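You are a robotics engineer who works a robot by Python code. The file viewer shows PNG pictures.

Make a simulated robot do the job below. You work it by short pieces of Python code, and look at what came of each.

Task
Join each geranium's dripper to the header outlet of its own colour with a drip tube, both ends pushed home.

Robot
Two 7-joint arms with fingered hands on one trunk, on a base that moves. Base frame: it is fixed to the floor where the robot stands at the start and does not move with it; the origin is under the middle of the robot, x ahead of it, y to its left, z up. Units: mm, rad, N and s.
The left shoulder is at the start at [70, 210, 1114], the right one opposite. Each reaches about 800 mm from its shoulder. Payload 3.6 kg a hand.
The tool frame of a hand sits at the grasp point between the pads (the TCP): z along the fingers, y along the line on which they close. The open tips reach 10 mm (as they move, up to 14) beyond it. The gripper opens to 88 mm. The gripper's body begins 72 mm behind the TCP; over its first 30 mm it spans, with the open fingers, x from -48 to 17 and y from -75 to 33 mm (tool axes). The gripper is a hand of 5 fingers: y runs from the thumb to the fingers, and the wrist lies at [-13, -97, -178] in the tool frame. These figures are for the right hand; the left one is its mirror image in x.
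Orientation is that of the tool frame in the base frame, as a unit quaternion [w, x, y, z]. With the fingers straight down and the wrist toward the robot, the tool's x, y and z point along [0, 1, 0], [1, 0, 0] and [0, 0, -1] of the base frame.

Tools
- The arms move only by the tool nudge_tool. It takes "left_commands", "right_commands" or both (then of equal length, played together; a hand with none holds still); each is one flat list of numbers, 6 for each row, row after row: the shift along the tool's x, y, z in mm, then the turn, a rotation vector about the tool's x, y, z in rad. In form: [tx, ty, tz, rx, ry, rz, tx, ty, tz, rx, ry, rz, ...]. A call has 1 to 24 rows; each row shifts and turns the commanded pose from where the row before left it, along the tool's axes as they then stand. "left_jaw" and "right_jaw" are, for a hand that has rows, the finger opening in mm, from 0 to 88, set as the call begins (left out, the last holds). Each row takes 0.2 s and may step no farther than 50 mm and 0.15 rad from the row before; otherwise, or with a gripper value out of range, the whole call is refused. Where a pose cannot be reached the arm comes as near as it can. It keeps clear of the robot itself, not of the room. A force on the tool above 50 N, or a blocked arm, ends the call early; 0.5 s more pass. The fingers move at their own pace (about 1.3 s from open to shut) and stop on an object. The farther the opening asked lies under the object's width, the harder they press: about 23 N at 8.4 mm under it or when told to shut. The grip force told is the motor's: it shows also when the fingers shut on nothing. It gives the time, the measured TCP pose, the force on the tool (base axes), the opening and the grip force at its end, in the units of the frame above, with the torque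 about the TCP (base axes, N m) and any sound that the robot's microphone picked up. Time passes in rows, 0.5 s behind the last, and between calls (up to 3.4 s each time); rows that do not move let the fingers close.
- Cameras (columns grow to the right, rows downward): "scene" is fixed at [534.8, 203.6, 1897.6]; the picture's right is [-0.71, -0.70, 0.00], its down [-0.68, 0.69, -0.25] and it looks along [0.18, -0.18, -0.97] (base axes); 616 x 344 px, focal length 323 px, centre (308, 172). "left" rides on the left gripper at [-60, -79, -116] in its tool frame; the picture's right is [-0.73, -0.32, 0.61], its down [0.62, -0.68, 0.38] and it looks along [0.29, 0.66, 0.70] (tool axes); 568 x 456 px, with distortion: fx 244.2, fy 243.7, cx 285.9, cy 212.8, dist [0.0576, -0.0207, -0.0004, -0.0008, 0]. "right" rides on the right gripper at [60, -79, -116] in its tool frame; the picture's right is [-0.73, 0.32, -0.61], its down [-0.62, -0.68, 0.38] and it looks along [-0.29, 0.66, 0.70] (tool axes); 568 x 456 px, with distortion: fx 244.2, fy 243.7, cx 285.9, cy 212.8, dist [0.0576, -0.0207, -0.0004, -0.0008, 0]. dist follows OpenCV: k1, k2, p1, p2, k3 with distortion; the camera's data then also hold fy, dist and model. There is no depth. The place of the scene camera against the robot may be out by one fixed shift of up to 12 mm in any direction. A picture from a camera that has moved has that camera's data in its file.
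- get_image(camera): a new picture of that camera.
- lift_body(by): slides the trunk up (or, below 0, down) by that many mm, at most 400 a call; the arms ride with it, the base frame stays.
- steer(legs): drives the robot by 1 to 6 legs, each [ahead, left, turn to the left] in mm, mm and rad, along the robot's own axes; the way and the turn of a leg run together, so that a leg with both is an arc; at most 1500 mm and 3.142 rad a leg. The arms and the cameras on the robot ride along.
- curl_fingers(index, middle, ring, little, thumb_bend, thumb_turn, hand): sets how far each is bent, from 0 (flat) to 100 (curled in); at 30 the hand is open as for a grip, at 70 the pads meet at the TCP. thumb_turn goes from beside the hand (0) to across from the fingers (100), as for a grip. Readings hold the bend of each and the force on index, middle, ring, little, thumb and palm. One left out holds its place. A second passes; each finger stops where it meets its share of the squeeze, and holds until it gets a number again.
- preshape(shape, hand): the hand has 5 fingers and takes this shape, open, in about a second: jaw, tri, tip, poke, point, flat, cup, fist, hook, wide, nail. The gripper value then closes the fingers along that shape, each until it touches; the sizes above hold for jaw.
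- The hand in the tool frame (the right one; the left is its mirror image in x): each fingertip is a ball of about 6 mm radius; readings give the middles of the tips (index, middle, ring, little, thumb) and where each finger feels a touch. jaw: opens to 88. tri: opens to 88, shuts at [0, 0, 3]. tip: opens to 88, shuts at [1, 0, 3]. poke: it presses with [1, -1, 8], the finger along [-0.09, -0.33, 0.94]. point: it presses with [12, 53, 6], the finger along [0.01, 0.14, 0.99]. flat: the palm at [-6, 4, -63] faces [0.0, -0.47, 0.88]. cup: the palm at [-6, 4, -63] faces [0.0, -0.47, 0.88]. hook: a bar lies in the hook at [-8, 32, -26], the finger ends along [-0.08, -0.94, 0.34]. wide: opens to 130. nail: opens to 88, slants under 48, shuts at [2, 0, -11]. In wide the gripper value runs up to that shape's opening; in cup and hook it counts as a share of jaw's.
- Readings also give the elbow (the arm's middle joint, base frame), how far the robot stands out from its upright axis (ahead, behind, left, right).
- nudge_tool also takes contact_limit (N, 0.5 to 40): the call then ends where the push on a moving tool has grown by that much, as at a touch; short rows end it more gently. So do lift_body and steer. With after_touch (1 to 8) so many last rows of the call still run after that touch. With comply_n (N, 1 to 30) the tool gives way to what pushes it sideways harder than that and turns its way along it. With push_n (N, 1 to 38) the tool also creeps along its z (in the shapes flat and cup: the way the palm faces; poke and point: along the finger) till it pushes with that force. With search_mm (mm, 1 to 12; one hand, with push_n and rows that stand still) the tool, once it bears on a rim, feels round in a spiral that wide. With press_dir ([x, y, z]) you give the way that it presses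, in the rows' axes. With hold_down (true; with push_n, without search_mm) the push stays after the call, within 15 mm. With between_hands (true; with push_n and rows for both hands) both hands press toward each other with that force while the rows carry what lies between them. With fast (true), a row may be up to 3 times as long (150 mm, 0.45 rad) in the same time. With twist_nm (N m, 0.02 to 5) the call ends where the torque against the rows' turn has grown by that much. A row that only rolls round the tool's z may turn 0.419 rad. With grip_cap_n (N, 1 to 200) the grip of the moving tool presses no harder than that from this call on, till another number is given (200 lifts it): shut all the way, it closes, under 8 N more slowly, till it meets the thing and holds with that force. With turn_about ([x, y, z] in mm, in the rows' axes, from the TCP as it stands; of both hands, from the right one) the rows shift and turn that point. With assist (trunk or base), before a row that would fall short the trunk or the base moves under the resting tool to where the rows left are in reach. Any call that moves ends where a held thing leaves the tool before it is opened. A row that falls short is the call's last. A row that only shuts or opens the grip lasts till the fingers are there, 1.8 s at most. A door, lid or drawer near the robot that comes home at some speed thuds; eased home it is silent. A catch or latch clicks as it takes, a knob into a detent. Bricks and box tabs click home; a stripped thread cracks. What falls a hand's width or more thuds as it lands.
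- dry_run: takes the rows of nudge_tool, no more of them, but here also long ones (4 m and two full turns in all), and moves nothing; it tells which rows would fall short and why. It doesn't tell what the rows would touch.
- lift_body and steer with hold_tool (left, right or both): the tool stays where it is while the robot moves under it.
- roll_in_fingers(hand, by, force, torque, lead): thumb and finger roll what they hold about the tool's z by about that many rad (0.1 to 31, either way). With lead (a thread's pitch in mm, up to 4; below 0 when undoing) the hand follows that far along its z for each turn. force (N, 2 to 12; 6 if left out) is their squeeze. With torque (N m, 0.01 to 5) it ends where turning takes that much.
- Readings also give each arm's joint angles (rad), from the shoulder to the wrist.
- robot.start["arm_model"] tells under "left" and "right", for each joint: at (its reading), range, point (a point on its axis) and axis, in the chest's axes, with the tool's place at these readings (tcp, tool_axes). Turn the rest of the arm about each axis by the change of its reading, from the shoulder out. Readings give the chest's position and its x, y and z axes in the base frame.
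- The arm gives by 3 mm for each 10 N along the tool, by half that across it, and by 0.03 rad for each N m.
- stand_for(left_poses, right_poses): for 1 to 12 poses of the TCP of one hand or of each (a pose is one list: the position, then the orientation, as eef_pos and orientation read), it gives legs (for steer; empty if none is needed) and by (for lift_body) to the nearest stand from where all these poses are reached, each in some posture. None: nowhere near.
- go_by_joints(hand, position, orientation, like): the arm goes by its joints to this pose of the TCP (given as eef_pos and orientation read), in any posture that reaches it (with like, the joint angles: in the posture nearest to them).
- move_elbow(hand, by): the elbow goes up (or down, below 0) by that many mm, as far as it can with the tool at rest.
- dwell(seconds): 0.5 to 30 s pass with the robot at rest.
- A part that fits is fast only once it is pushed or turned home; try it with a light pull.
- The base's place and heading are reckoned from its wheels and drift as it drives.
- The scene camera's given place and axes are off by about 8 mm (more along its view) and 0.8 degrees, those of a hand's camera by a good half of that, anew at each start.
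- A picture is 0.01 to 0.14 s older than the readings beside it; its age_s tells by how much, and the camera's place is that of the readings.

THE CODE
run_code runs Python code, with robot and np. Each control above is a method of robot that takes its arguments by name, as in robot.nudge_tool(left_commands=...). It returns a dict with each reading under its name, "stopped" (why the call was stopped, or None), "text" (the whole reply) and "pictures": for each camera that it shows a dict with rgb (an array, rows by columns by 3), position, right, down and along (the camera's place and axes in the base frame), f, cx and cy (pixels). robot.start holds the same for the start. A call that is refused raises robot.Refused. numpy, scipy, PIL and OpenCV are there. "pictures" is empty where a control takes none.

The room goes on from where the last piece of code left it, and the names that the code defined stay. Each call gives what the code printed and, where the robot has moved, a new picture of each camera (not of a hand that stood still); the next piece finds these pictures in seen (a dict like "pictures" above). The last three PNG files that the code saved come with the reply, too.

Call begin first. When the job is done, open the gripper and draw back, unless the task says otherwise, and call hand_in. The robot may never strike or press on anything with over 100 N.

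Request:
begin()

```text
The code runs in /workdir/runs/start0.
time: 0.0
left_eef_pos: [509.3, 246.9, 1146.4]
left_orientation: [-0.001, 0.707, 0.707, -0.001]
left_contact_force: [-0.6, -0.2, -0.4]
left_moment: [0.01, 0.02, 0.0]
left_opening: 87.6
left_finger_force: 0.0
left_shape: jaw
left_bend: [30.0, 30.0, 30.0, 30.0, 30.0, 97.0]
left_finger forces: [0.1, 0.0, 0.1, 0.1, 0.0, 0.0]
left_fingertips: [[-4.6, 48.9, 2.0], [9.4, 49.9, 3.2], [22.9, 49.8, -0.3], [36.4, 48.2, -15.7], [0.2, -50.1, 0.8]]
left_joint angles: [2.3, 1.012, -1.794, 1.868, 1.569, -1.412, 0.85]
left_elbow: [213.2, 457.4, 1232.1]
right_eef_pos: [503.5, -265.2, 1082.5]
right_orientation: [-0.001, 0.707, 0.708, -0.001]
right_contact_force: [-0.2, -0.2, -0.4]
right_moment: [-0.04, 0.0, -0.03]
right_opening: 87.8
right_finger_force: 0.1
right_shape: jaw
right_bend: [30.0, 30.0, 30.0, 30.0, 30.0, 97.0]
right_finger forces: [0.1, 0.0, 0.0, 0.1, 0.1, 0.1]
right_fingertips: [[5.1, 49.0, 0.7], [-9.3, 50.0, 3.2], [-23.1, 49.8, 0.3], [-36.1, 47.4, -15.9], [-0.3, -49.7, 1.0]]
right_joint angles: [-0.318, 2.271, 0.487, 2.009, 1.714, -0.89, 0.876]
right_elbow: [158.6, -437.5, 1305.9]
trunk travel left (down, up): [-650.0, 290.0]
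robot x, y, heading: [-0.0, -1.0, 0.001]
stands out: [574.0, 267.0, 526.0, 515.0]
chest position: [3.1, 0.5, 1112.7]
chest axes: [[1.0, 0.0, -0.0023], [0.0, 1.0, 0.0], [0.0023, 0.0, 1.0]]
at 0 s; pictures: scene, right, left
```

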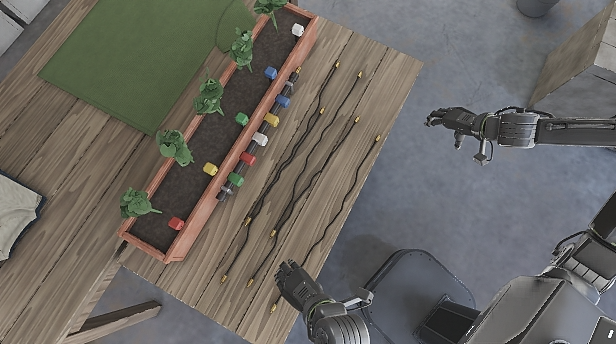

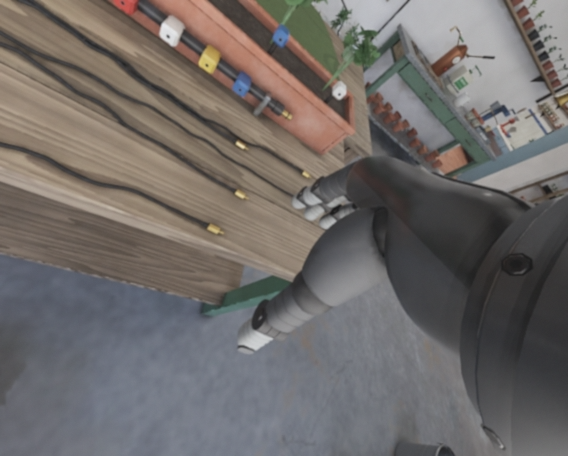

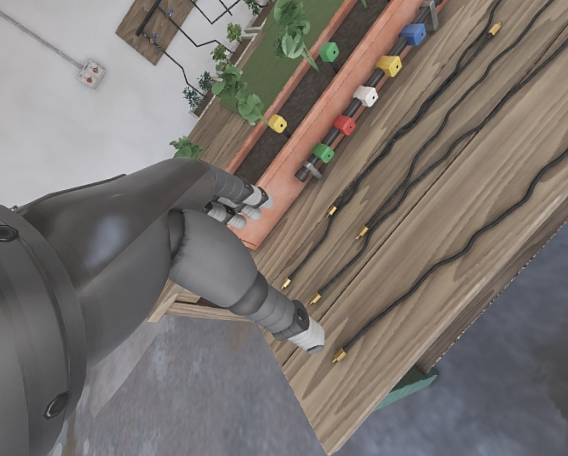

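```python
import numpy as np, cv2, json
from PIL import Image
print(robot.start.keys())
pics=robot.start['pictures']
for k,v in pics.items():
    print(k,{a:(b if a!='rgb' else b.shape) for a,b in v.items()})
def save(img,name,s=2,crop=None):
    im=img
    if crop is not None:
        x0,y0,x1,y1=crop
        im=im[y0:y1,x0:x1]
    im=cv2.resize(np.ascontiguousarray(im),None,fx=s,fy=s,interpolation=cv2.INTER_CUBIC)
    Image.fromarray(im).save(name)
save(pics['scene']['rgb'],'s.png',4,(100,0,440,344))
save(pics['left']['rgb'],'l.png',3,(200,0,568,400))
save(pics['right']['rgb'],'r.png',3,(0,0,400,300))
print(robot.start['arm_model'])
```

```text
dict_keys(['stopped', 'text', 'time', 'left_eef_pos', 'left_orientation', 'left_contact_force', 'left_moment', 'left_opening', 'left_finger_force', 'left_shape', 'left_bend', 'left_finger forces', 'left_fingertips', 'left_joint angles', 'left_elbow', 'right_eef_pos', 'right_orientation', 'right_contact_force', 'right_moment', 'right_opening', 'right_finger_force', 'right_shape', 'right_bend', 'right_finger forces', 'right_fingertips', 'right_joint angles', 'right_elbow', 'trunk travel left (down, up)', 'robot x, y, heading', 'stands out', 'chest position', 'chest axes', 'pictures', 'arm_model'])
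scene {'position': array([ 534.8,  203.6, 1897.6]), 'right': array([-0.7136, -0.7005,  0.    ]), 'down': array([-0.6776,  0.6903, -0.2536]), 'along': array([ 0.1776, -0.1809, -0.9673]), 'f': 322.6, 'cx': 308.0, 'cy': 172.0, 'age_s': 0.113, 'rgb': (344, 616, 3)}
right {'position': array([ 424.5, -206.3, 1197. ]), 'right': array([ 0.3231, -0.7273,  0.6054]), 'down': array([-0.683 , -0.6221, -0.383 ]), 'along': array([ 0.6552, -0.2897, -0.6977]), 'f': 244.2, 'cx': 285.9, 'cy': 212.8, 'fy': 243.7, 'dist': array([ 0.0576, -0.0207, -0.0004, -0.0008,  0.    ]), 'model': 'radial', 'age_s': 0.12, 'rgb': (456, 568, 3)}
left {'position': array([ 431.5,  188.3, 1262. ]), 'right': array([-0.3228, -0.7263, -0.6068]), 'down': array([-0.6821,  0.623 , -0.3829]), 'along': array([ 0.6561,  0.2903, -0.6966]), 'f': 244.2, 'cx': 285.9, 'cy': 212.8, 'fy': 243.7, 'dist': array([ 0.0576, -0.0207, -0.0004, -0.0008,  0.    ]), 'model': 'radial', 'age_s': 0.115, 'rgb': (456, 568, 3)}
{'left': {'at': [2.30069, 1.01281, -1.7935, 1.8668, 1.56853, -1.41232, 0.84928], 'range': [[-1.15192, 2.96706], [-0.40143, 2.56563], [-2.56563, 2.56563], [0.03491, 2.51327], [-2.86234, 2.86234], [-1.41372, 1.41372], [-3.00197, 3.00197]], 'point': [[67.4, 142.3, 0.3], [67.4, 210.3, 0.3], [103.7, 288.3, 32.9], [210.4, 455.5, 120.2], [285.2, 405.6, 158.4], [406.9, 258.8, 211.6], [440.2, 258.8, 167.8]], 'axis': [[0.0, -1.0, 0.0], [-0.6685, 0.0, 0.7437], [-0.3937, -0.8483, -0.354], [0.5127, 0.1169, -0.8506], [-0.6149, 0.7414, -0.2687], [-0.598, -0.6605, -0.454], [-0.6047, 0.0001, 0.7964]], 'slides': [False, False, False, False, False, False, False], 'tcp': [504.5, 246.2, 34.2], 'tool_axes': [[0.0001, 1.0, 0.0], [1.0, -0.0001, 0.0036], [0.0036, 0.0, -1.0]]}, 'right': {'at': [-0.31852, 2.27085, 0.4866, 2.00887, 1.71322, -0.88977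, 0.87616], 'range': [[-1.15192, 2.96706], [-0.40143, 2.56563], [-2.56563, 2.56563], [0.03491, 2.51327], [-2.86234, 2.86234], [-1.41372, 1.41372], [-3.00197, 3.00197]], 'point': [[67.4, -142.4, 0.3], [67.4, -210.3, 0.3], [85.9, -280.7, 56.6], [156.6, -436.2, 190.0], [246.0, -397.0, 188.3], [399.8, -278.7, 148.5], [433.0, -278.7, 104.7]], 'axis': [[0.0, -1.0, 0.0], [-0.9504, 0.0, 0.3109], [0.2003, -0.7648, 0.6123], [-0.2342, 0.5695, 0.7879], [0.7766, 0.5972, -0.2008], [0.6122, -0.64, 0.4643], [0.6045, 0.0003, -0.7966]], 'slides': [False, False, False, False, False, False, False], 'tcp': [497.2, -266.0, -29.0], 'tool_axes': [[-0.0003, 1.0, 0.0002], [1.0, 0.0003, 0.0033], [0.0033, 0.0002, -1.0]]}}
at 0 s; pictures: s.png, l.png, r.png
```

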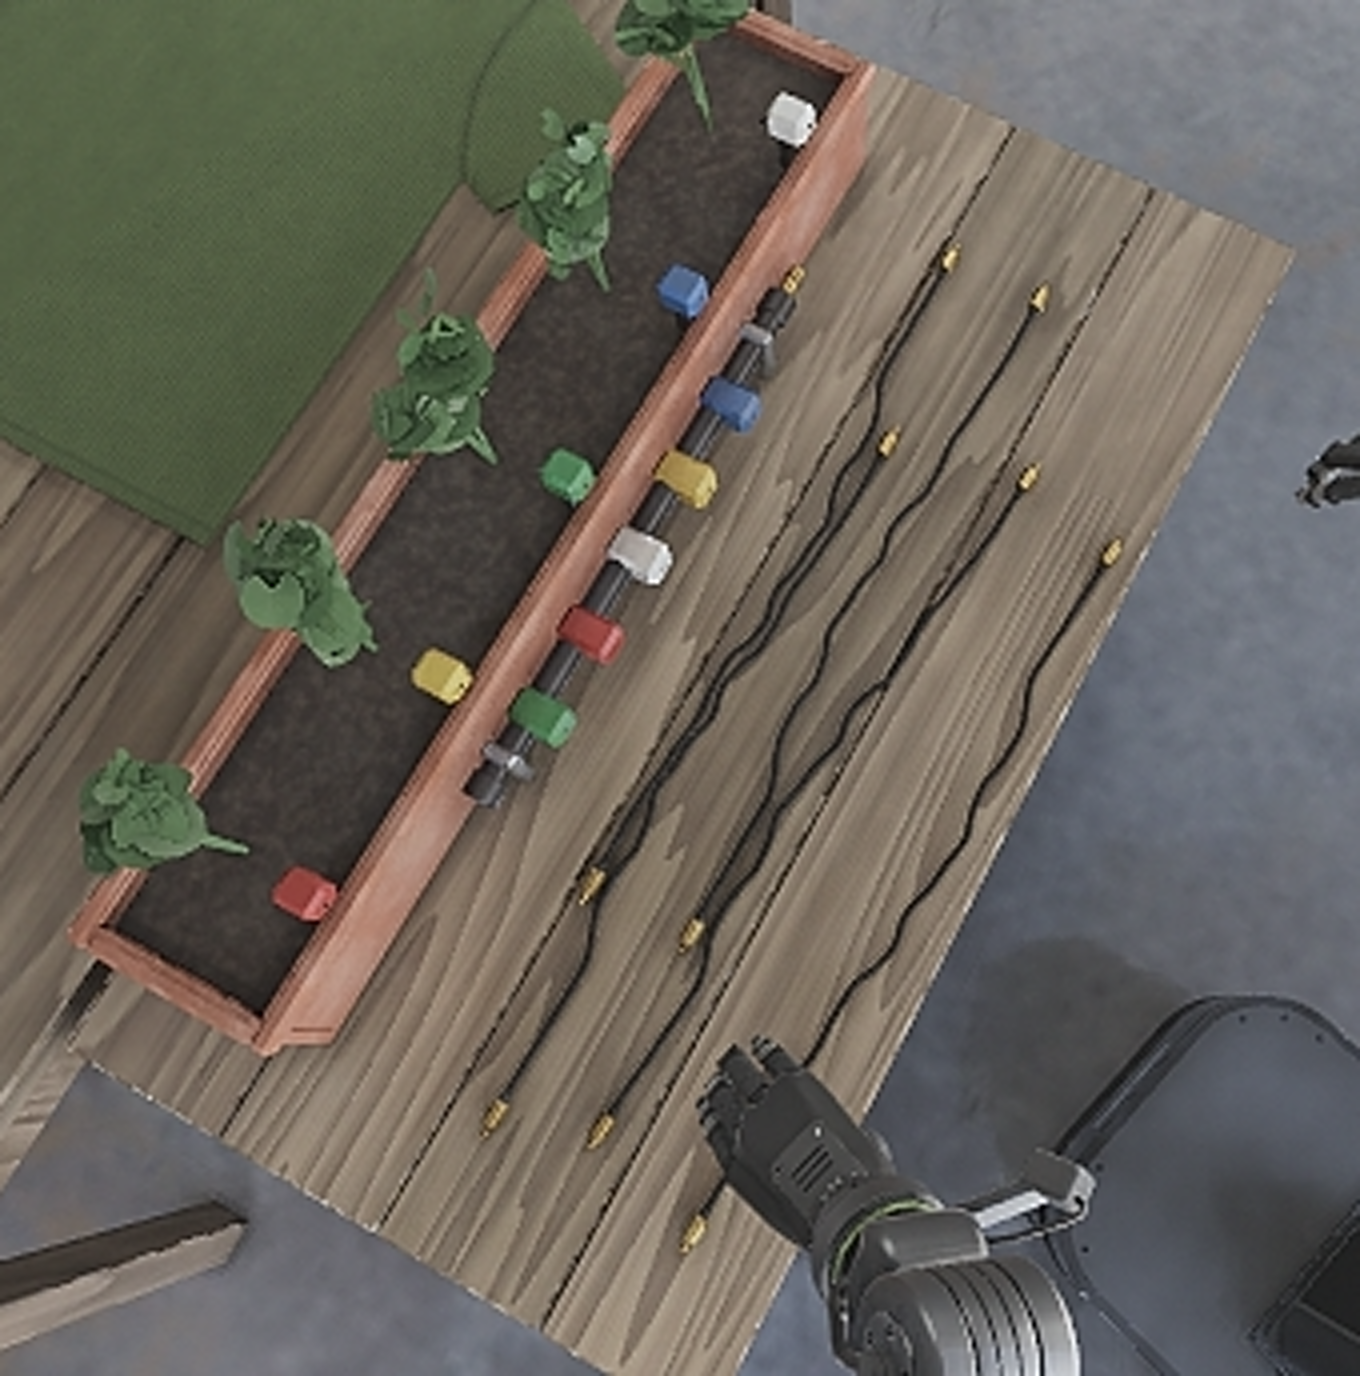

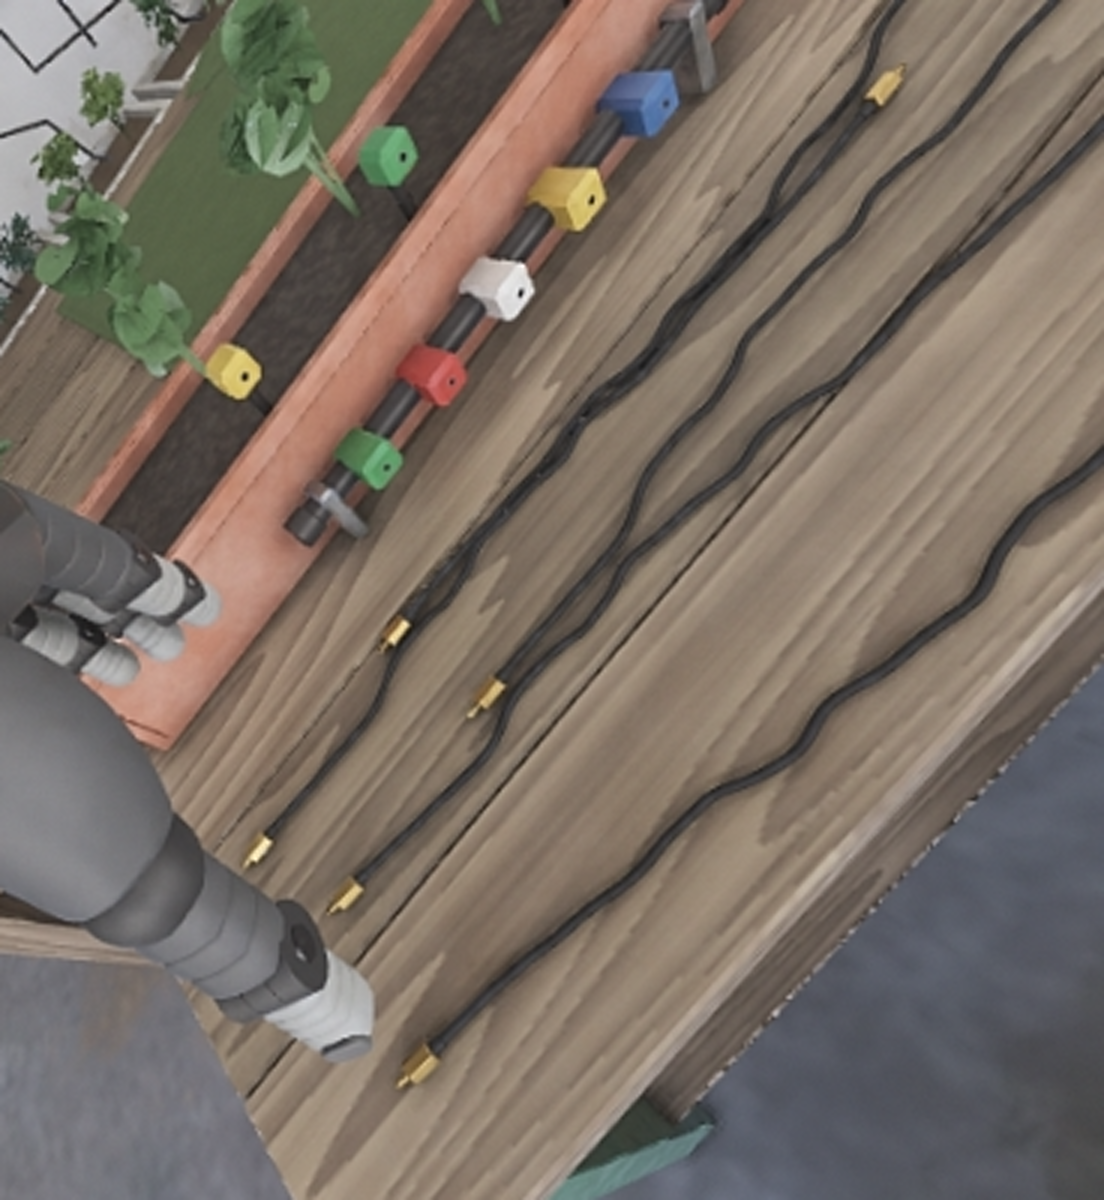

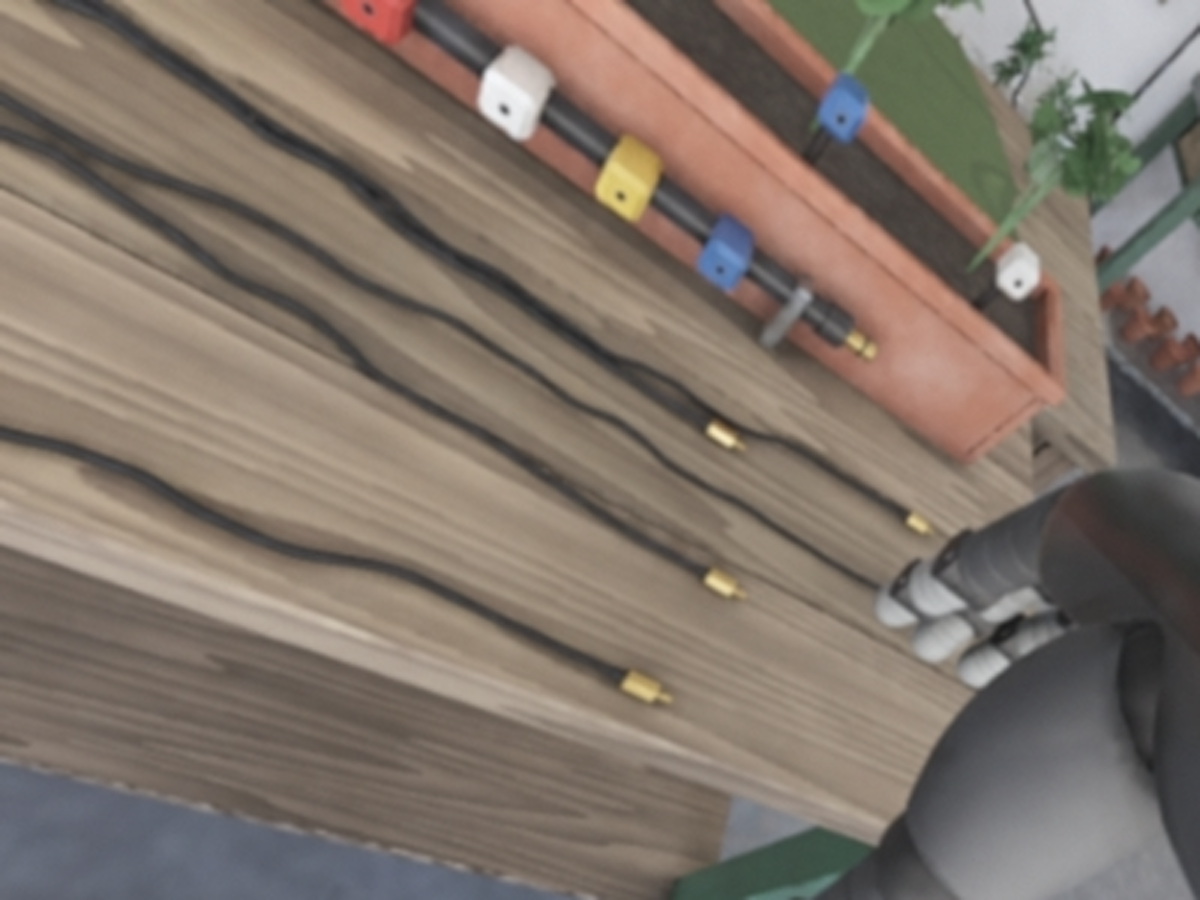

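```python
from scipy.spatial.transform import Rotation as Rot
np.set_printoptions(precision=1,suppress=True,linewidth=150)
def K(c): return np.array([[c['f'],0,c['cx']],[0,c.get('fy',c['f']),c['cy']],[0,0,1.]])
def Rc(c):
    R=np.array([c['right'],c['down'],c['along']]).T
    u,s,vt=np.linalg.svd(R); return u@vt
def ray(c,uv):
    d=np.array(c.get('dist',np.zeros(5)),float)
    p=cv2.undistortPointsIter(np.array([[uv]],float),K(c),d,None,None,(cv2.TERM_CRITERIA_COUNT|cv2.TERM_CRITERIA_EPS,50,1e-9))[0,0]
    v=Rc(c)@np.array([p[0],p[1],1]); return np.array(c['position'],float),v/np.linalg.norm(v)
def proj(c,P):
    P=np.atleast_2d(np.array(P,float))
    q=(P-c['position'])@Rc(c)
    d=np.array(c.get('dist',np.zeros(5)),float)
    uv,_=cv2.projectPoints(q.reshape(-1,1,3),np.zeros(3),np.zeros(3),K(c),d)
    return uv.reshape(-1,2)
def tri(obs):
    A=np.zeros((3,3));b=np.zeros(3);rs=[]
    for c,uv in obs:
        o,v=ray(c,uv);M=np.eye(3)-np.outer(v,v);A+=M;b+=M@o;rs.append((o,M))
    p=np.linalg.solve(A,b)
    return p,[round(float(np.linalg.norm(M@(p-o))),1) for o,M in rs]
def onz(c,uv,z):
    o,v=ray(c,uv);return o+v*(z-o[2])/v[2]
S,L,R_=pics['scene'],pics['left'],pics['right']
def cs(x,y): return ((x+.5)/4-.5+100,(y+.5)/4-.5)
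def cl(x,y): return ((x+.5)/3-.5+200,(y+.5)/3-.5)
def cr(x,y): return ((x+.5)/3-.5,(y+.5)/3-.5)
print('h white',tri([(L,cl(520,294)),(R_,cr(504,109))]))
print('h yellow',tri([(L,cl(592,200)),(R_,cr(620,195))]))
print('h blue',tri([(L,cl(666,103)),(R_,cr(719,270))]))
print('h red',tri([(L,cl(451,381)),(R_,cr(368,8))]))
print('h green',tri([(L,cl(386,467)),(S,cs(566,730))]))
print('d green',tri([(L,cl(401,157)),(S,cs(584,486))]))
print('d yellow',tri([(L,cl(244,376)),(S,cs(462,684))]))
print('d blue',tri([(R_,cr(841,119)),(S,cs(700,299))]))
print('d white',tri([(R_,cr(1018,283)),(S,cs(807,126))]))
print('plug',tri([(L,cl(884,88)),(R_,cr(722,434)),(S,cs(888,442))]))
print('plug',tri([(L,cl(884,88)),(R_,cr(722,434))]))
for a,b in [((418,1065),(693,1232)),((346,895),(600,1130)),((258,850),(495,1116)),((489,694),(691,934)),((395,632),(592,884))]:
    print('plugL',tri([(L,cl(*a)),(S,cs(*b))]))
for a,b in [((643,687),(1112,551)),((722,583),(1029,477)),((917,522),(950,259))]:
    print('plugR',tri([(R_,cr(*a)),(S,cs(*b))]))
```

```text
h white (array([926.7,  41.8, 836.8]), [2.8, 2.8])
h yellow (array([948. , -37.2, 838.4]), [3.0, 3.0])
h blue (array([ 970.7, -115.7,  838.3]), [3.5, 3.5])
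h red (array([904.5, 120.4, 837.2]), [3.4, 3.4])
h green (array([856.9, 193.7, 864.2]), [5.0, 5.0])
d green (array([955.8,  55.8, 975.6]), [5.7, 5.7])
d yellow (array([901.3, 225.6, 978.6]), [5.1, 5.1])
d blue (array([1010.8, -125.5,  965.9]), [2.9, 2.9])
d white (array([1063.8, -299.6,  966.5]), [4.8, 4.8])
plug (array([ 868.6, -197.1,  803.1]), [8.0, 2.8, 8.3])
plug (array([ 878.1, -195.9,  795. ]), [2.8, 2.8])
plugL (array([507.6, 383.5, 849.5]), [2.0, 2.0])
plugL (array([610.6, 386. , 838.2]), [0.0, 0.0])
plugL (array([677.2, 438. , 832.9]), [0.5, 0.5])
plugL (array([668.1, 235.8, 834.4]), [3.8, 3.8])
plugL (array([755.9, 264.7, 829.8]), [3.7, 3.7])
plugR (array([ 643.2, -258.3,  820.5]), [3.7, 3.7])
plugR (array([ 745.1, -261.9,  813.8]), [3.8, 3.8])
plugR (array([ 952.2, -376.3,  807.4]), [5.4, 5.4])
at 0 s; pictures: none, as the robot has not moved
```

```python
import time
z=792
for nm,p in dict(cornerR=(1295,255),edgeL=(745,1376),backR=(875,68),backL=(70,1050),leftedge=(620,1376)).items():
    print(nm,onz(S,cs(*p),z))
for p in [(950,259),(592,884),(888,442),(495,1116),(1040,297),(691,934),(1029,477),(600,1130),(1112,551),(693,1232)]:
    print(p,onz(S,cs(*p),z+5))
for p in [(418,1065),(346,895),(258,850),(489,694),(395,632),(884,88)]:
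    print('L',p,onz(L,cl(*p),z+5))
for p in [(643,687),(722,583),(917,522),(722,434)]:
    print('R',p,onz(R_,cr(*p),z+5))
print('edge L',onz(L,cl(560,1170),z),onz(L,cl(1100,610),z),'R',onz(R_,cr(0,505),z),onz(R_,cr(880,815),z))
for nm,p in dict(red=(327,900),yellow=(462,684),green=(584,486),blue=(700,299),white=(807,126)).items():
    print(nm,onz(S,cs(*p),960))
print(robot.start['text'][:100])
help(robot.nudge_tool)
```

```text
cornerR [ 723.6 -628.7  792. ]
edgeL [400.5 438.7 792. ]
backR [1164.1 -497.5  792. ]
backL [972.  657.7 792. ]
leftedge [469.8 506.7 792. ]
(950, 259) [ 957.8 -388.   797. ]
(592, 884) [763.6 262.9 797. ]
(888, 442) [ 867.2 -207.2  797. ]
(495, 1116) [682.3 445.5 797. ]
(1040, 297) [ 868.1 -418.3  797. ]
(691, 934) [673.6 233.1 797. ]
(1029, 477) [ 750.2 -272.9  797. ]
(600, 1130) [613.6 393.1 797. ]
(1112, 551) [ 647.6 -272.   797. ]
(693, 1232) [504.5 393.8 797. ]
L (418, 1065) [519.1 406.8 797. ]
L (346, 895) [628.1 405.3 797. ]
L (258, 850) [697.4 459.3 797. ]
L (489, 694) [687.9 243.9 797. ]
L (395, 632) [779.7 274.4 797. ]
L (884, 88) [ 880.1 -196.4  797. ]
R (643, 687) [ 654.  -258.3  797. ]
R (722, 583) [ 756.2 -260.9  797. ]
R (917, 522) [ 961.9 -374.8  797. ]
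R (722, 434) [ 871.6 -195.7  797. ]
edge L [449.  358.9 792. ] [544.2   1.5 792. ] R [551.8  -9.4 792. ] [ 687.4 -447.6  792. ]
red [857.5 395.7 960. ]
yellow [909.3 220.9 960. ]
green [962.   47.5 960. ]
blue [1015.4 -130.5  960. ]
white [1069.2 -308.7  960. ]
time: 0.0
left_eef_pos: [509.3, 246.9, 1146.4]
left_orientation: [-0.001, 0.707, 0.707, -0.001]
left
Help on function call in module __main__:

call(**given)
at 0 s; pictures: none, as the robot has not moved
```

```python
r=robot.steer(legs=[[0,0,0.285],[170,-220,0]])
print(r['text'])
```

```text
time: 3.6
left_eef_pos: [637.7, 222.4, 1147.5]
left_orientation: [0.0, 0.595, 0.803, -0.001]
left_contact_force: [0.8, 0.9, -0.8]
left_moment: [0.04, 0.03, -0.03]
left_opening: 87.6
left_finger_force: 0.1
left_shape: jaw
left_bend: [30.0, 30.0, 30.0, 30.0, 30.0, 97.0]
left_finger forces: [0.0, 0.0, 0.0, 0.1, 0.0, 0.0]
left_fingertips: [[-4.6, 48.9, 2.0], [9.4, 49.9, 3.2], [22.9, 49.8, -0.3], [36.4, 48.2, -15.7], [0.2, -50.1, 0.8]]
left_joint angles: [2.302, 1.012, -1.792, 1.866, 1.571, -1.414, 0.848]
left_elbow: [294.9, 336.8, 1234.9]
right_eef_pos: [780.2, -270.0, 1083.0]
right_orientation: [-0.001, 0.596, 0.803, -0.001]
right_contact_force: [-0.5, 0.2, 1.2]
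right_moment: [0.01, 0.04, -0.01]
right_opening: 87.8
right_finger_force: 0.0
right_shape: jaw
right_bend: [30.0, 30.0, 30.0, 30.0, 30.0, 97.0]
right_finger forces: [0.0, 0.0, 0.0, 0.0, 0.0, 0.0]
right_fingertips: [[5.1, 49.0, 0.7], [-9.3, 50.0, 3.2], [-23.1, 49.8, 0.3], [-36.1, 47.4, -15.9], [-0.3, -49.7, 1.0]]
right_joint angles: [-0.318, 2.271, 0.487, 2.009, 1.716, -0.892, 0.874]
right_elbow: [501.0, -535.2, 1304.4]
trunk travel left (down, up): [-650.0, 290.0]
robot x, y, heading: [220.7, -160.5, 0.288]
stands out: [573.0, 267.0, 526.0, 515.0]
chest position: [223.7, -159.4, 1114.4]
chest axes: [[0.9571, 0.2897, -0.0019], [-0.2897, 0.9571, -0.0003], [0.0017, 0.0009, 1.0]]
at 4 s; pictures: scene, right, left
```

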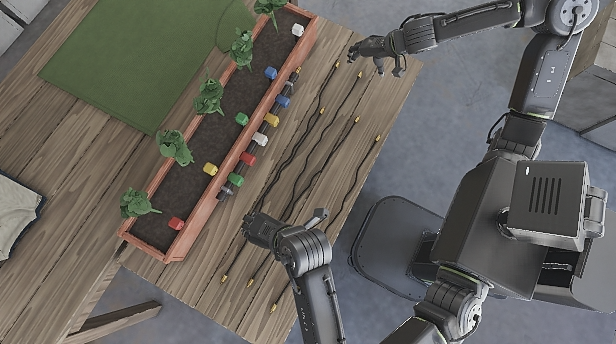

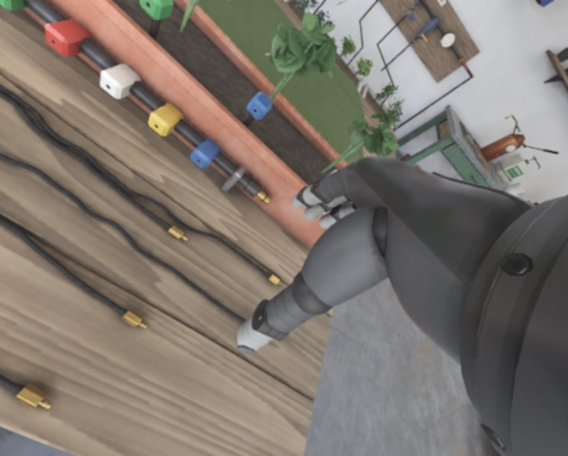

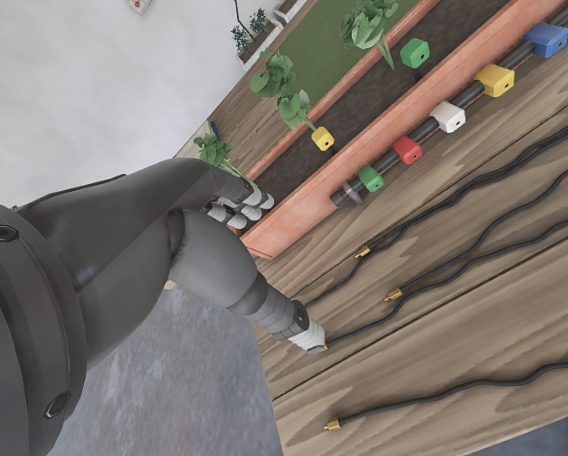

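```python
TH=0.288
RT=Rot.from_rotvec([0,0,TH]).as_matrix()   # table frame -> base
def toB(p): return RT@np.array(p,float)
def toT(p): return RT.T@np.array(p,float)
st=dict(r)
LOG=[]
def upd(r):
    global st
    st=dict(st); st.update({k:v for k,v in r.items()})
    return r
def q2R(q): return Rot.from_quat([q[1],q[2],q[3],q[0]]).as_matrix()
def R2q(R):
    q=Rot.from_matrix(R).as_quat(); return [float(q[3]),float(q[0]),float(q[1]),float(q[2])]
def pose(h,s=None):
    s=s or st
    return toT(s[h+'_eef_pos']),RT.T@q2R(s[h+'_orientation'])
def rows_between(p0,R0,p1,R1,n=None,step=40,rstep=0.13):
    rv=Rot.from_matrix(R0.T@R1).as_rotvec()
    if n is None: n=max(1,int(np.ceil(max(np.linalg.norm(p1-p0)/step,np.linalg.norm(rv)/rstep))))
    rows=[];R=R0
    for i in range(n):
        rows.append(list(R.T@(p1-p0)/n)+list(rv/n))
        R=R@Rot.from_rotvec(rv/n).as_matrix()
    return rows
def flat(rows): return [float(x) for r_ in rows for x in r_]
def brief(h):
    p,R=pose(h)
    print(h,'t=%.0f'%st['time'],'pos',p,'F',toT(st[h+'_contact_force']),'open',st[h+'_opening'],'grip',st[h+'_finger_force'],'stop',st['stopped'])
def goto(h,p1,R1=None,step=40,rstep=0.13,verbose=True,**kw):
    p0,R0=pose(h)
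    if R1 is None: R1=R0
    p1=np.array(p1,float)
    rows=rows_between(p0,R0,p1,R1,step=step,rstep=rstep)
    for i in range(0,len(rows),24):
        r=upd(robot.nudge_tool(**{h+'_commands':flat(rows[i:i+24])},**kw))
        if r['stopped']: break
    p,R=pose(h)
    if verbose:
        brief(h); print('   err',p-p1,'rot %.3f'%np.linalg.norm(Rot.from_matrix(R.T@R1).as_rotvec()))
    return r
def dry(h,poses):
    p0,R0=pose(h);rows=[]
    for p1,R1 in poses:
        p1=np.array(p1,float)
        rows+=rows_between(p0,R0,p1,R1,n=1);p0,R0=p1,R1
    return robot.dry_run(**{h+'_commands':flat(rows)})['text']
RDOWN=np.array([[0,1,0],[1,0,0],[0,0,-1.]]).T
def Rz(a): return Rot.from_rotvec([0,0,np.radians(a)]).as_matrix()
def Ry(a): return Rot.from_rotvec([0,np.radians(a),0]).as_matrix()
def Rx(a): return Rot.from_rotvec([np.radians(a),0,0]).as_matrix()
def camT(c):
    c=dict(c)
    for k in ['position','right','down','along']: c[k]=toT(c[k])
    return c
def snap(cam):
    r=robot.get_image(camera=cam)
    c=camT(r['pictures'][cam])
    return c,r
c,r=snap('right'); print(r.keys()); print(r['text'])
for sh in ['tip','tri','nail']:
    r=upd(robot.preshape(shape=sh,hand='right'))
    print(sh,r['right_bend'],r['right_fingertips'],r['right_opening'])
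    for j in [30,12]:
        r=upd(robot.nudge_tool(right_commands=[0]*6,right_jaw=j))
        print('  ',j,r['right_bend'],r['right_fingertips'],r['right_opening'])
    save(r['pictures']['right']['rgb'],sh+'.png',2)
print(pose('right'),pose('left'))
```

```text
dict_keys(['stopped', 'text', 'taken', 'pictures'])
taken
tip [31.0, 90.0, 92.0, 92.0, 33.0, 97.0] [[-0.1, 48.8, 2.2], [-8.1, -2.9, -35.1], [-20.5, -6.1, -41.5], [-30.5, -7.0, -47.5], [-0.3, -49.7, 1.0]] 88.1
   30 [56.0, 93.0, 95.0, 96.0, 56.0, 100.0] [[0.8, 20.4, 4.3], [-6.9, -3.1, -39.2], [-20.8, -5.6, -45.8], [-31.2, -6.9, -51.9], [-0.8, -20.5, 2.1]] 28.5
   12 [65.0, 93.0, 95.0, 96.0, 66.0, 100.0] [[-0.6, 11.6, 2.6], [-6.6, -3.5, -39.0], [-20.8, -5.6, -45.8], [-30.7, -7.1, -52.8], [-0.2, -11.6, 2.8]] 9.3
Traceback (most recent call last):
  File "code5", line 67, in <module>
    save(r['pictures']['right']['rgb'],sh+'.png',2)
         ~~~~~~~~~~~~~^^^^^^^^^
KeyError: 'right'
at 8 s; pictures: scene, right
```

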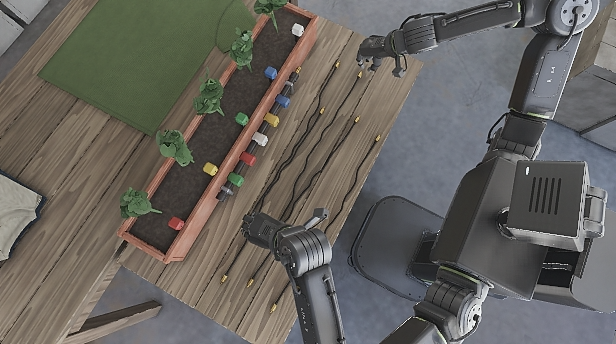

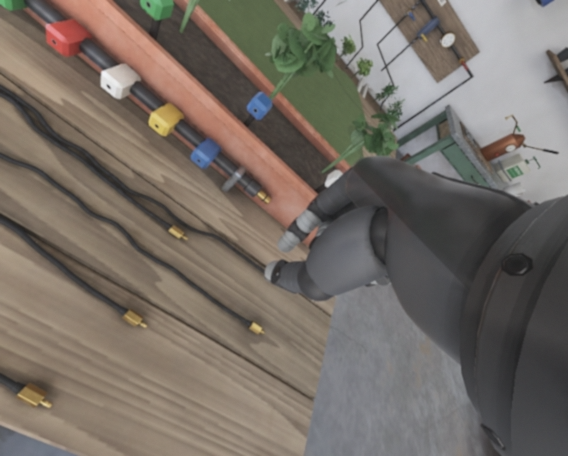

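```python
ims=[]
for sh in ['tri','nail','jaw']:
    r=upd(robot.preshape(shape=sh,hand='right'))
    print(sh,r['right_bend'],r['right_fingertips'],r['right_opening'])
    for j in [30,12]:
        r=upd(robot.nudge_tool(right_commands=[0]*18,right_jaw=j))
        print('  ',j,r['right_bend'],r['right_fingertips'],r['right_opening'])
    c,_=snap('right'); ims.append(c['rgb'][140:330,230:420])
save(np.hstack(ims),'shapes.png',3)
print(pose('right'),pose('left'))
```

```text
tri [31.0, 34.0, 95.0, 96.0, 33.0, 97.0] [[6.1, 48.5, 2.9], [-9.1, 44.6, 3.4], [-20.8, -5.6, -45.8], [-30.7, -7.1, -52.8], [0.6, -48.9, 2.6]] 85.6
   30 [57.0, 56.0, 95.0, 96.0, 56.0, 100.0] [[7.1, 20.9, 2.8], [-7.9, 21.1, 4.1], [-20.8, -5.6, -45.8], [-30.7, -7.1, -52.8], [0.1, -22.3, 1.2]] 30.3
   12 [65.0, 65.0, 95.0, 96.0, 65.0, 100.0] [[6.8, 11.4, 2.5], [-6.7, 10.6, 2.8], [-21.1, -6.5, -47.1], [-31.2, -6.9, -52.5], [0.7, -12.0, 2.4]] 10.7
nail [32.0, 93.0, 95.0, 96.0, 35.0, 99.0] [[1.5, 46.8, 3.9], [-8.2, -3.1, -39.5], [-21.1, -6.5, -47.1], [-31.2, -6.9, -52.5], [0.3, -49.3, 2.1]] 79.9
   30 [66.0, 93.0, 95.0, 96.0, 47.0, 100.0] [[0.9, 20.7, -10.9], [-6.5, -3.7, -40.1], [-21.2, -6.2, -45.5], [-31.2, -6.9, -52.5], [0.9, -22.1, -11.4]] 30.5
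   12 [73.0, 93.0, 95.0, 96.0, 50.0, 100.0] [[2.1, 12.3, -11.3], [-6.7, -2.8, -38.3], [-21.2, -6.2, -45.5], [-30.3, -6.6, -52.6], [1.9, -11.8, -12.0]] 12.4
jaw [31.0, 34.0, 36.0, 43.0, 34.0, 97.0] [[3.5, 49.3, 1.9], [-8.8, 46.2, 4.1], [-23.1, 42.6, 2.5], [-35.8, 37.2, -10.6], [1.1, -49.6, 1.8]] 81.2
   30 [56.0, 57.0, 56.0, 56.0, 56.0, 100.0] [[4.4, 20.2, 3.0], [-9.4, 21.5, 2.8], [-23.4, 20.9, 0.9], [-35.1, 22.8, -10.1], [-0.3, -22.0, 2.0]] 31.0
   12 [65.0, 65.0, 64.0, 64.0, 65.0, 100.0] [[5.4, 11.3, 3.3], [-8.6, 11.8, 2.7], [-23.0, 11.9, 0.0], [-35.6, 15.1, -10.4], [0.2, -11.3, 2.0]] 11.2
(array([ 670.2, -480.5, 1083.6]), array([[-0.,  1., -0.],
       [ 1.,  0.,  0.],
       [ 0., -0., -1.]])) (array([ 675.5,   33.1, 1146.1]), array([[-0.,  1., -0.],
       [ 1.,  0., -0.],
       [-0., -0., -1.]]))
at 22 s; pictures: scene, shapes.png
```

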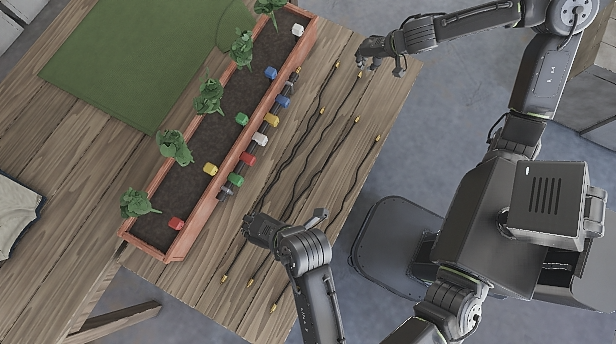

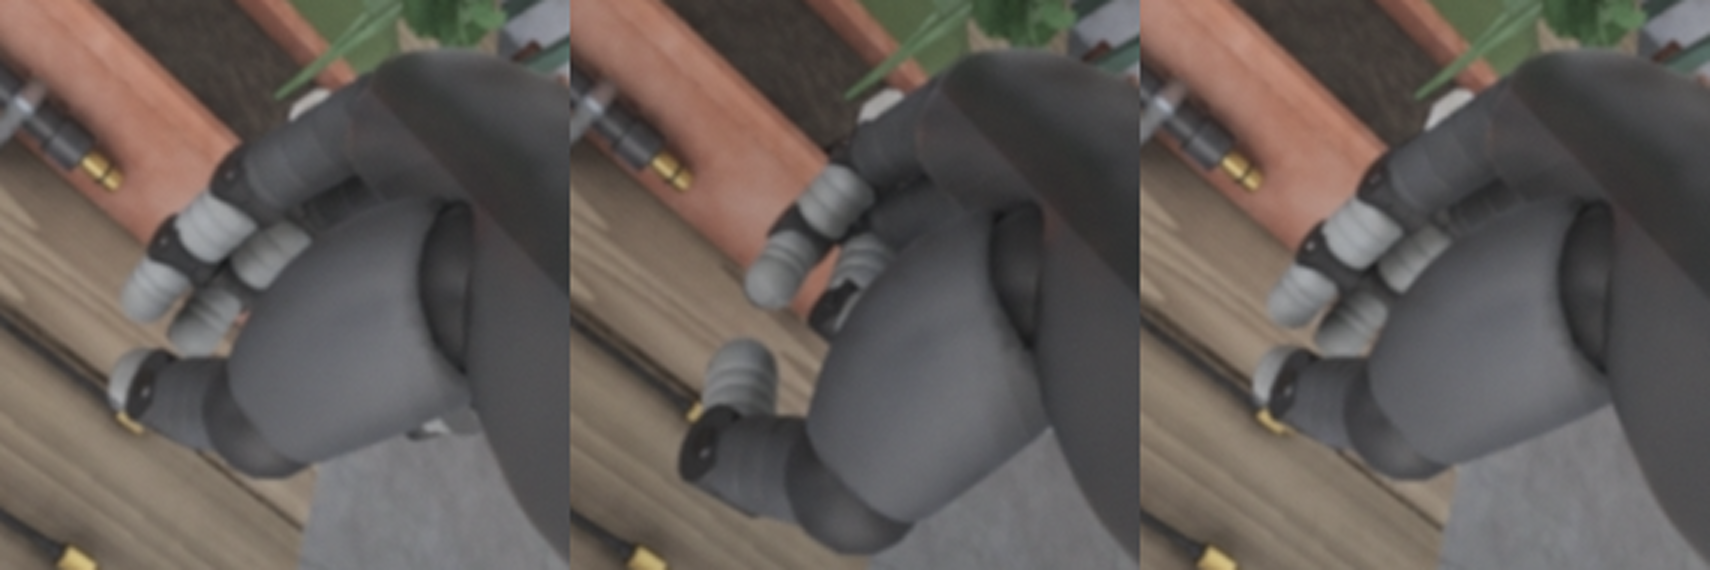

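```python
CAL={'right':[],'left':[]}
def grab(h,tag=''):
    c,r=snap(h); c['tp'],c['tR']=pose(h); c['hand']=h; c['tag']=tag
    return c
def settle(h,n=2): upd(robot.nudge_tool(**{h+'_commands':[0]*(6*n)}))
upd(robot.preshape(shape='tri',hand='right'));upd(robot.preshape(shape='tri',hand='left'))
upd(robot.nudge_tool(right_commands=[0]*6,right_jaw=25,left_commands=[0]*6,left_jaw=25))
goto('left',[620,150,1100])
print(dry('right',[([760,-400,950],RDOWN),([780,-300,900],RDOWN)]))
goto('right',[760,-400,950],RDOWN); settle('right'); CAL['right'].append(grab('right'))
goto('right',[790,-330,890],RDOWN); settle('right'); CAL['right'].append(grab('right'))
save(CAL['right'][0]['rgb'],'a.png',2);save(CAL['right'][1]['rgb'],'b.png',2)
```

```text
left t=28 pos [ 621.9  149.3 1100. ] F [0.3 0.  0.2] open 24.3 grip 0.1 stop None
   err [ 1.9 -0.7  0. ] rot 0.002
right hand would fall short: row 2 (row 2: joint 1, 2 at its end (1 is at the shoulder); short by 58.0 mm and 0.0 rad; another posture of the arm reaches the last pose; with assist the robot looks for a place from which the rows are in reach)
right fingertips at the last pose, as now bent (base frame): [[849.0, -54.0, 897.0], [852.0, -68.0, 897.0], [833.0, -88.0, 947.0], [835.0, -97.0, 952.0], [815.0, -72.0, 897.0]]
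right t=30 pos [ 760.2 -402.9  949.6] F [ 0.7 -0.9 -0.8] open 24.7 grip 0.0 stop None
   err [ 0.2 -2.9 -0.4] rot 0.001
right t=31 pos [ 774.5 -361.9  918. ] F [-0.2  0.7 -0.3] open 24.7 grip 0.0 stop None
   err [-15.5 -31.9  28. ] rot 0.002
at 32 s; pictures: scene, right, left, a.png, b.png
```

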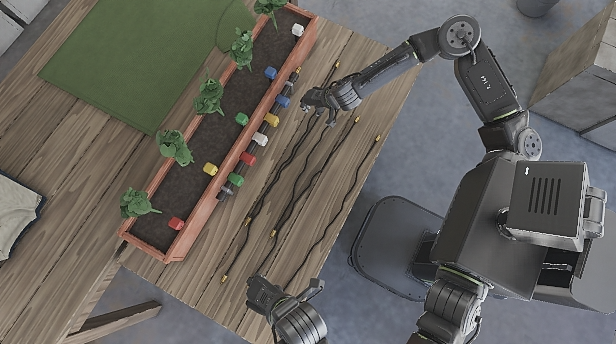

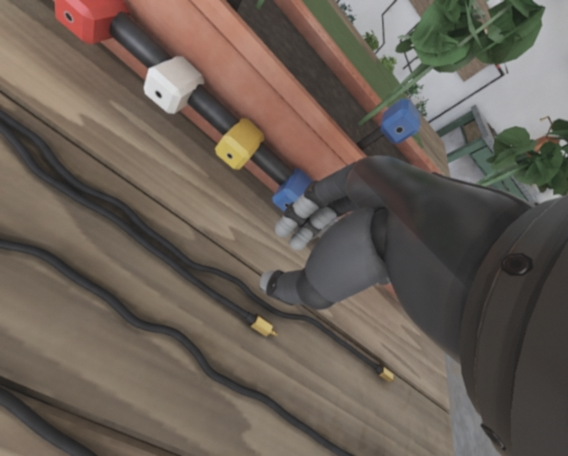

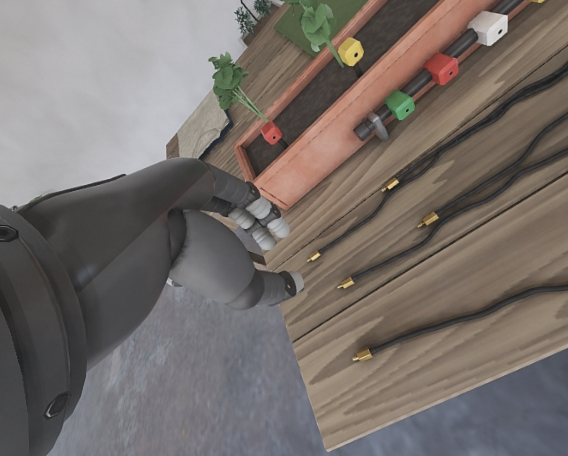

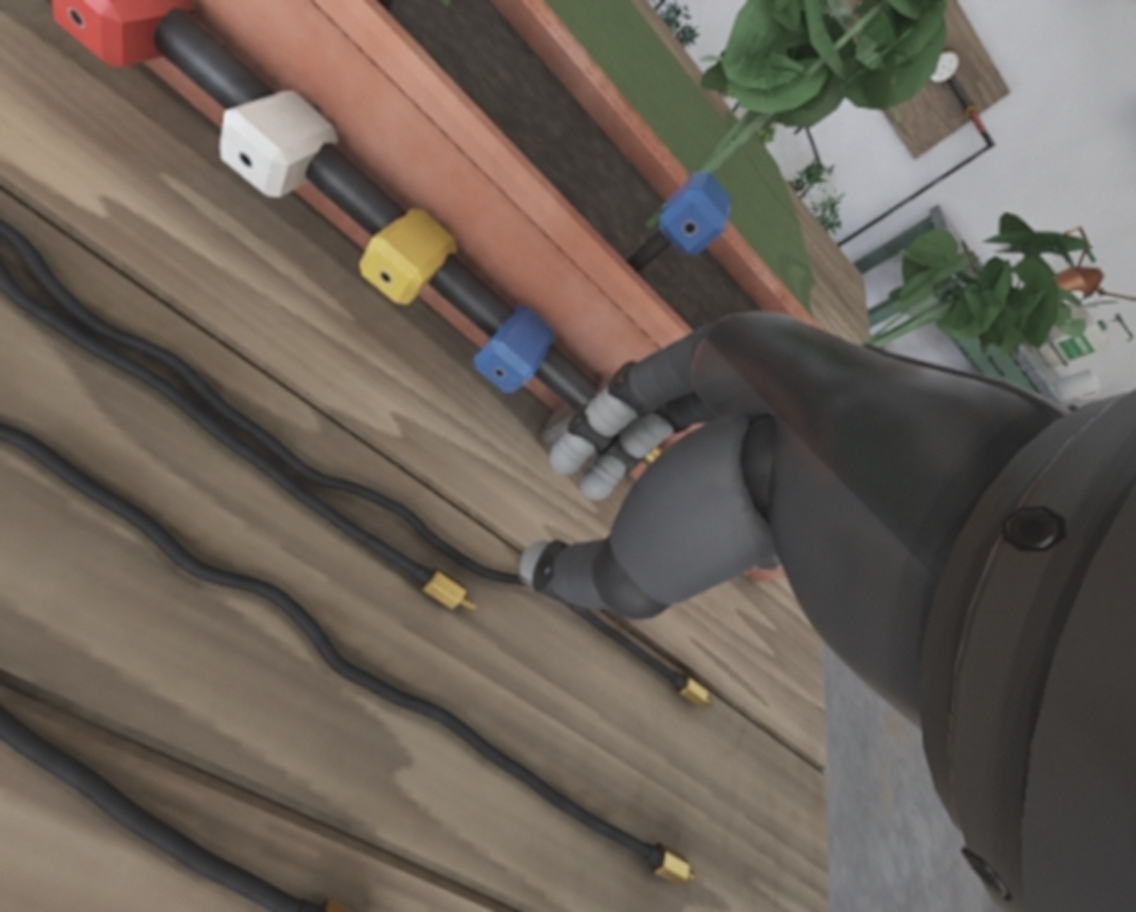

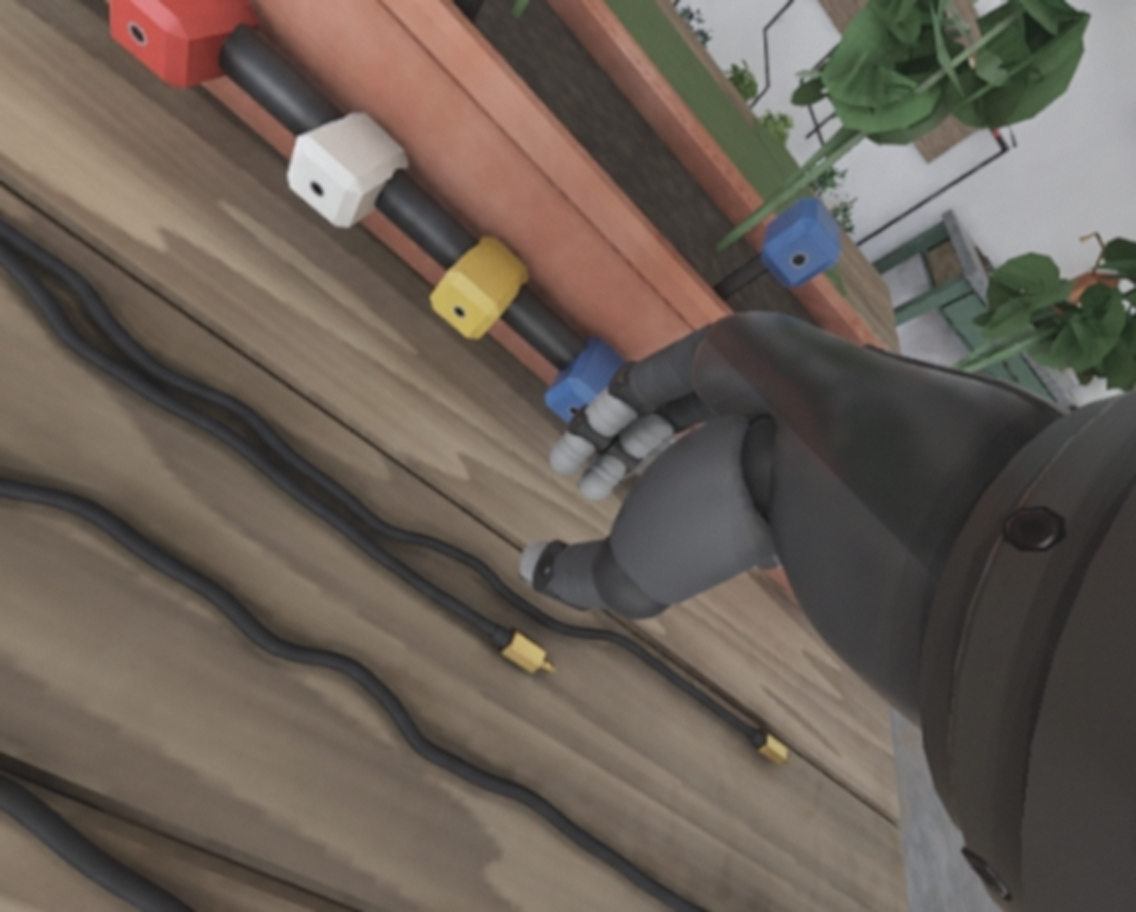

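```python
from scipy.optimize import least_squares
AM=robot.start['arm_model']
def chest(s=None):
    s=s or st
    return toT(s['chest position']),RT.T@np.array(s['chest axes']).T
def rodr(a,t):
    Kx=np.array([[0,-a[2],a[1]],[a[2],0,-a[0]],[-a[1],a[0],0]])
    return np.eye(3)+np.sin(t)*Kx+(1-np.cos(t))*Kx@Kx
MD={}
for h in ['left','right']:
    m=AM[h]; ax=np.array(m['axis']); ax/=np.linalg.norm(ax,axis=1)[:,None]
    MD[h]=dict(at=np.array(m['at']),rng=np.array(m['range']),pt=np.array(m['point']),ax=ax,tcp=np.array(m['tcp']),R=np.array(m['tool_axes']).T)
def fk(h,q,ch=None,pts=False):
    m=MD[h];cp,cR=ch or chest()
    R=cR.copy();t=cp.copy();P=[]
    for i in range(7):
        P.append(R@m['pt'][i]+t)
        Ri=rodr(m['ax'][i],q[i]-m['at'][i])
        t=t+R@(m['pt'][i]-Ri@m['pt'][i]);R=R@Ri
    if pts: return R@m['tcp']+t,R@m['R'],np.array(P)
    return R@m['tcp']+t,R@m['R']
def ik(h,p,R,q0,ch=None,w=0.02,margin=0.05):
    m=MD[h];lo=m['rng'][:,0]+margin;hi=m['rng'][:,1]-margin
    ch=ch or chest();mid=(lo+hi)/2;half=(hi-lo)/2
    def f(q):
        a,B=fk(h,q,ch)
        return np.r_[(a-p)/10,Rot.from_matrix(B.T@R).as_rotvec()*20,w*10*((q-mid)/half)**3]
    s=least_squares(f,np.clip(q0,lo+1e-3,hi-1e-3),bounds=(lo,hi),max_nfev=60)
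    a,B,P=fk(h,s.x,ch,True)
    return s.x,np.linalg.norm(a-p),np.linalg.norm(Rot.from_matrix(B.T@R).as_rotvec()),P
def marg(h,q):
    m=MD[h]['rng'];return float(np.min(np.minimum(q-m[:,0],m[:,1]-q)))
def iks(h,p,R,n=12,ch=None,seed=0):
    rng=np.random.default_rng(seed);out=[]
    m=MD[h]['rng']
    for i in range(n):
        q,e,er,P=ik(h,np.array(p,float),R,rng.uniform(m[:,0],m[:,1]),ch)
        if e<2 and er<0.01 and not any(np.abs(q-o[0]).max()<0.3 for o in out): out.append((q,marg(h,q),P[3]))
    return sorted(out,key=lambda o:-o[1])
for h in ['left','right']:
    print(h,st[h+'_joint angles'],fk(h,np.array(st[h+'_joint angles']))[0],pose(h)[0],toT(st[h+'_elbow']))
print(chest())
def show(h,p,R,ch=None):
    print(h,p)
    for q,mg,el in iks(h,p,R,ch=ch): print('   ',np.round(q,2).tolist(),'marg %.2f'%mg,'elbow',el)
show('right',[790,-220,800],RDOWN)
show('right',[880,-220,837],Rz(-90)@RDOWN)
show('right',[880,-220,837],Ry(-30)@Rz(-90)@RDOWN)
show('right',[880,-380,837],Ry(-30)@Rz(-90)@RDOWN)
show('right',[880,-380,837],Rx(35)@Ry(-30)@Rz(-90)@RDOWN)
```

```text
left [2.505, 1.424, -2.021, 2.016, 1.536, -1.403, 0.585] [ 618.   149.9 1099.2] [ 622.   149.4 1099.9] [ 285.3  293.9 1162.1]
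right [-1.157, 2.559, 0.929, 1.691, 1.196, -0.857, 1.323] [ 772.7 -360.7  917.6] [ 774.4 -360.9  918.3] [ 491.1 -572.2 1208.3]
(array([ 169.7, -215.8, 1113.3]), array([[ 1., -0.,  0.],
       [ 0.,  1.,  0.],
       [-0., -0.,  1.]]))
right [790, -220, 800]
    [1.54, 0.19, -1.99, 1.29, -2.19, 0.96, -1.69] marg 0.45 elbow [ 544.2 -457.1 1092.3]
    [1.44, 0.23, -1.83, 1.29, 0.86, -1.04, 1.38] marg 0.37 elbow [ 540.5 -465.6 1067.8]
right [880, -220, 837]
right [880, -220, 837]
right [880, -380, 837]
    [1.58, 0.05, -2.25, 0.79, -1.9, 1.28, -0.45] marg 0.13 elbow [ 546.  -417.1 1098.4]
    [1.54, 0.08, -2.13, 0.78, 1.13, -1.33, 2.67] marg 0.09 elbow [ 545.6 -423.1 1089.7]
    [0.95, -0.35, 0.22, 0.79, -1.1, -1.34, 1.89] marg 0.05 elbow [ 490.9 -324.8  968.7]
    [0.95, -0.35, 0.22, 0.79, 2.04, 1.34, -1.25] marg 0.05 elbow [ 490.8 -324.7  968.6]
right [880, -380, 837]
    [1.54, 0.4, -1.89, 1.0, -1.78, 1.01, -0.51] marg 0.41 elbow [ 531.9 -517.5 1094.9]
    [1.46, 0.41, -1.73, 1.0, 1.25, -1.08, 2.61] marg 0.34 elbow [ 529.1 -521.3 1077.9]
    [0.98, -0.35, 0.58, 1.0, 2.47, 1.36, -1.5] marg 0.05 elbow [ 495.8 -333.5  971.6]
at 32 s; pictures: none, as the robot has not moved
```

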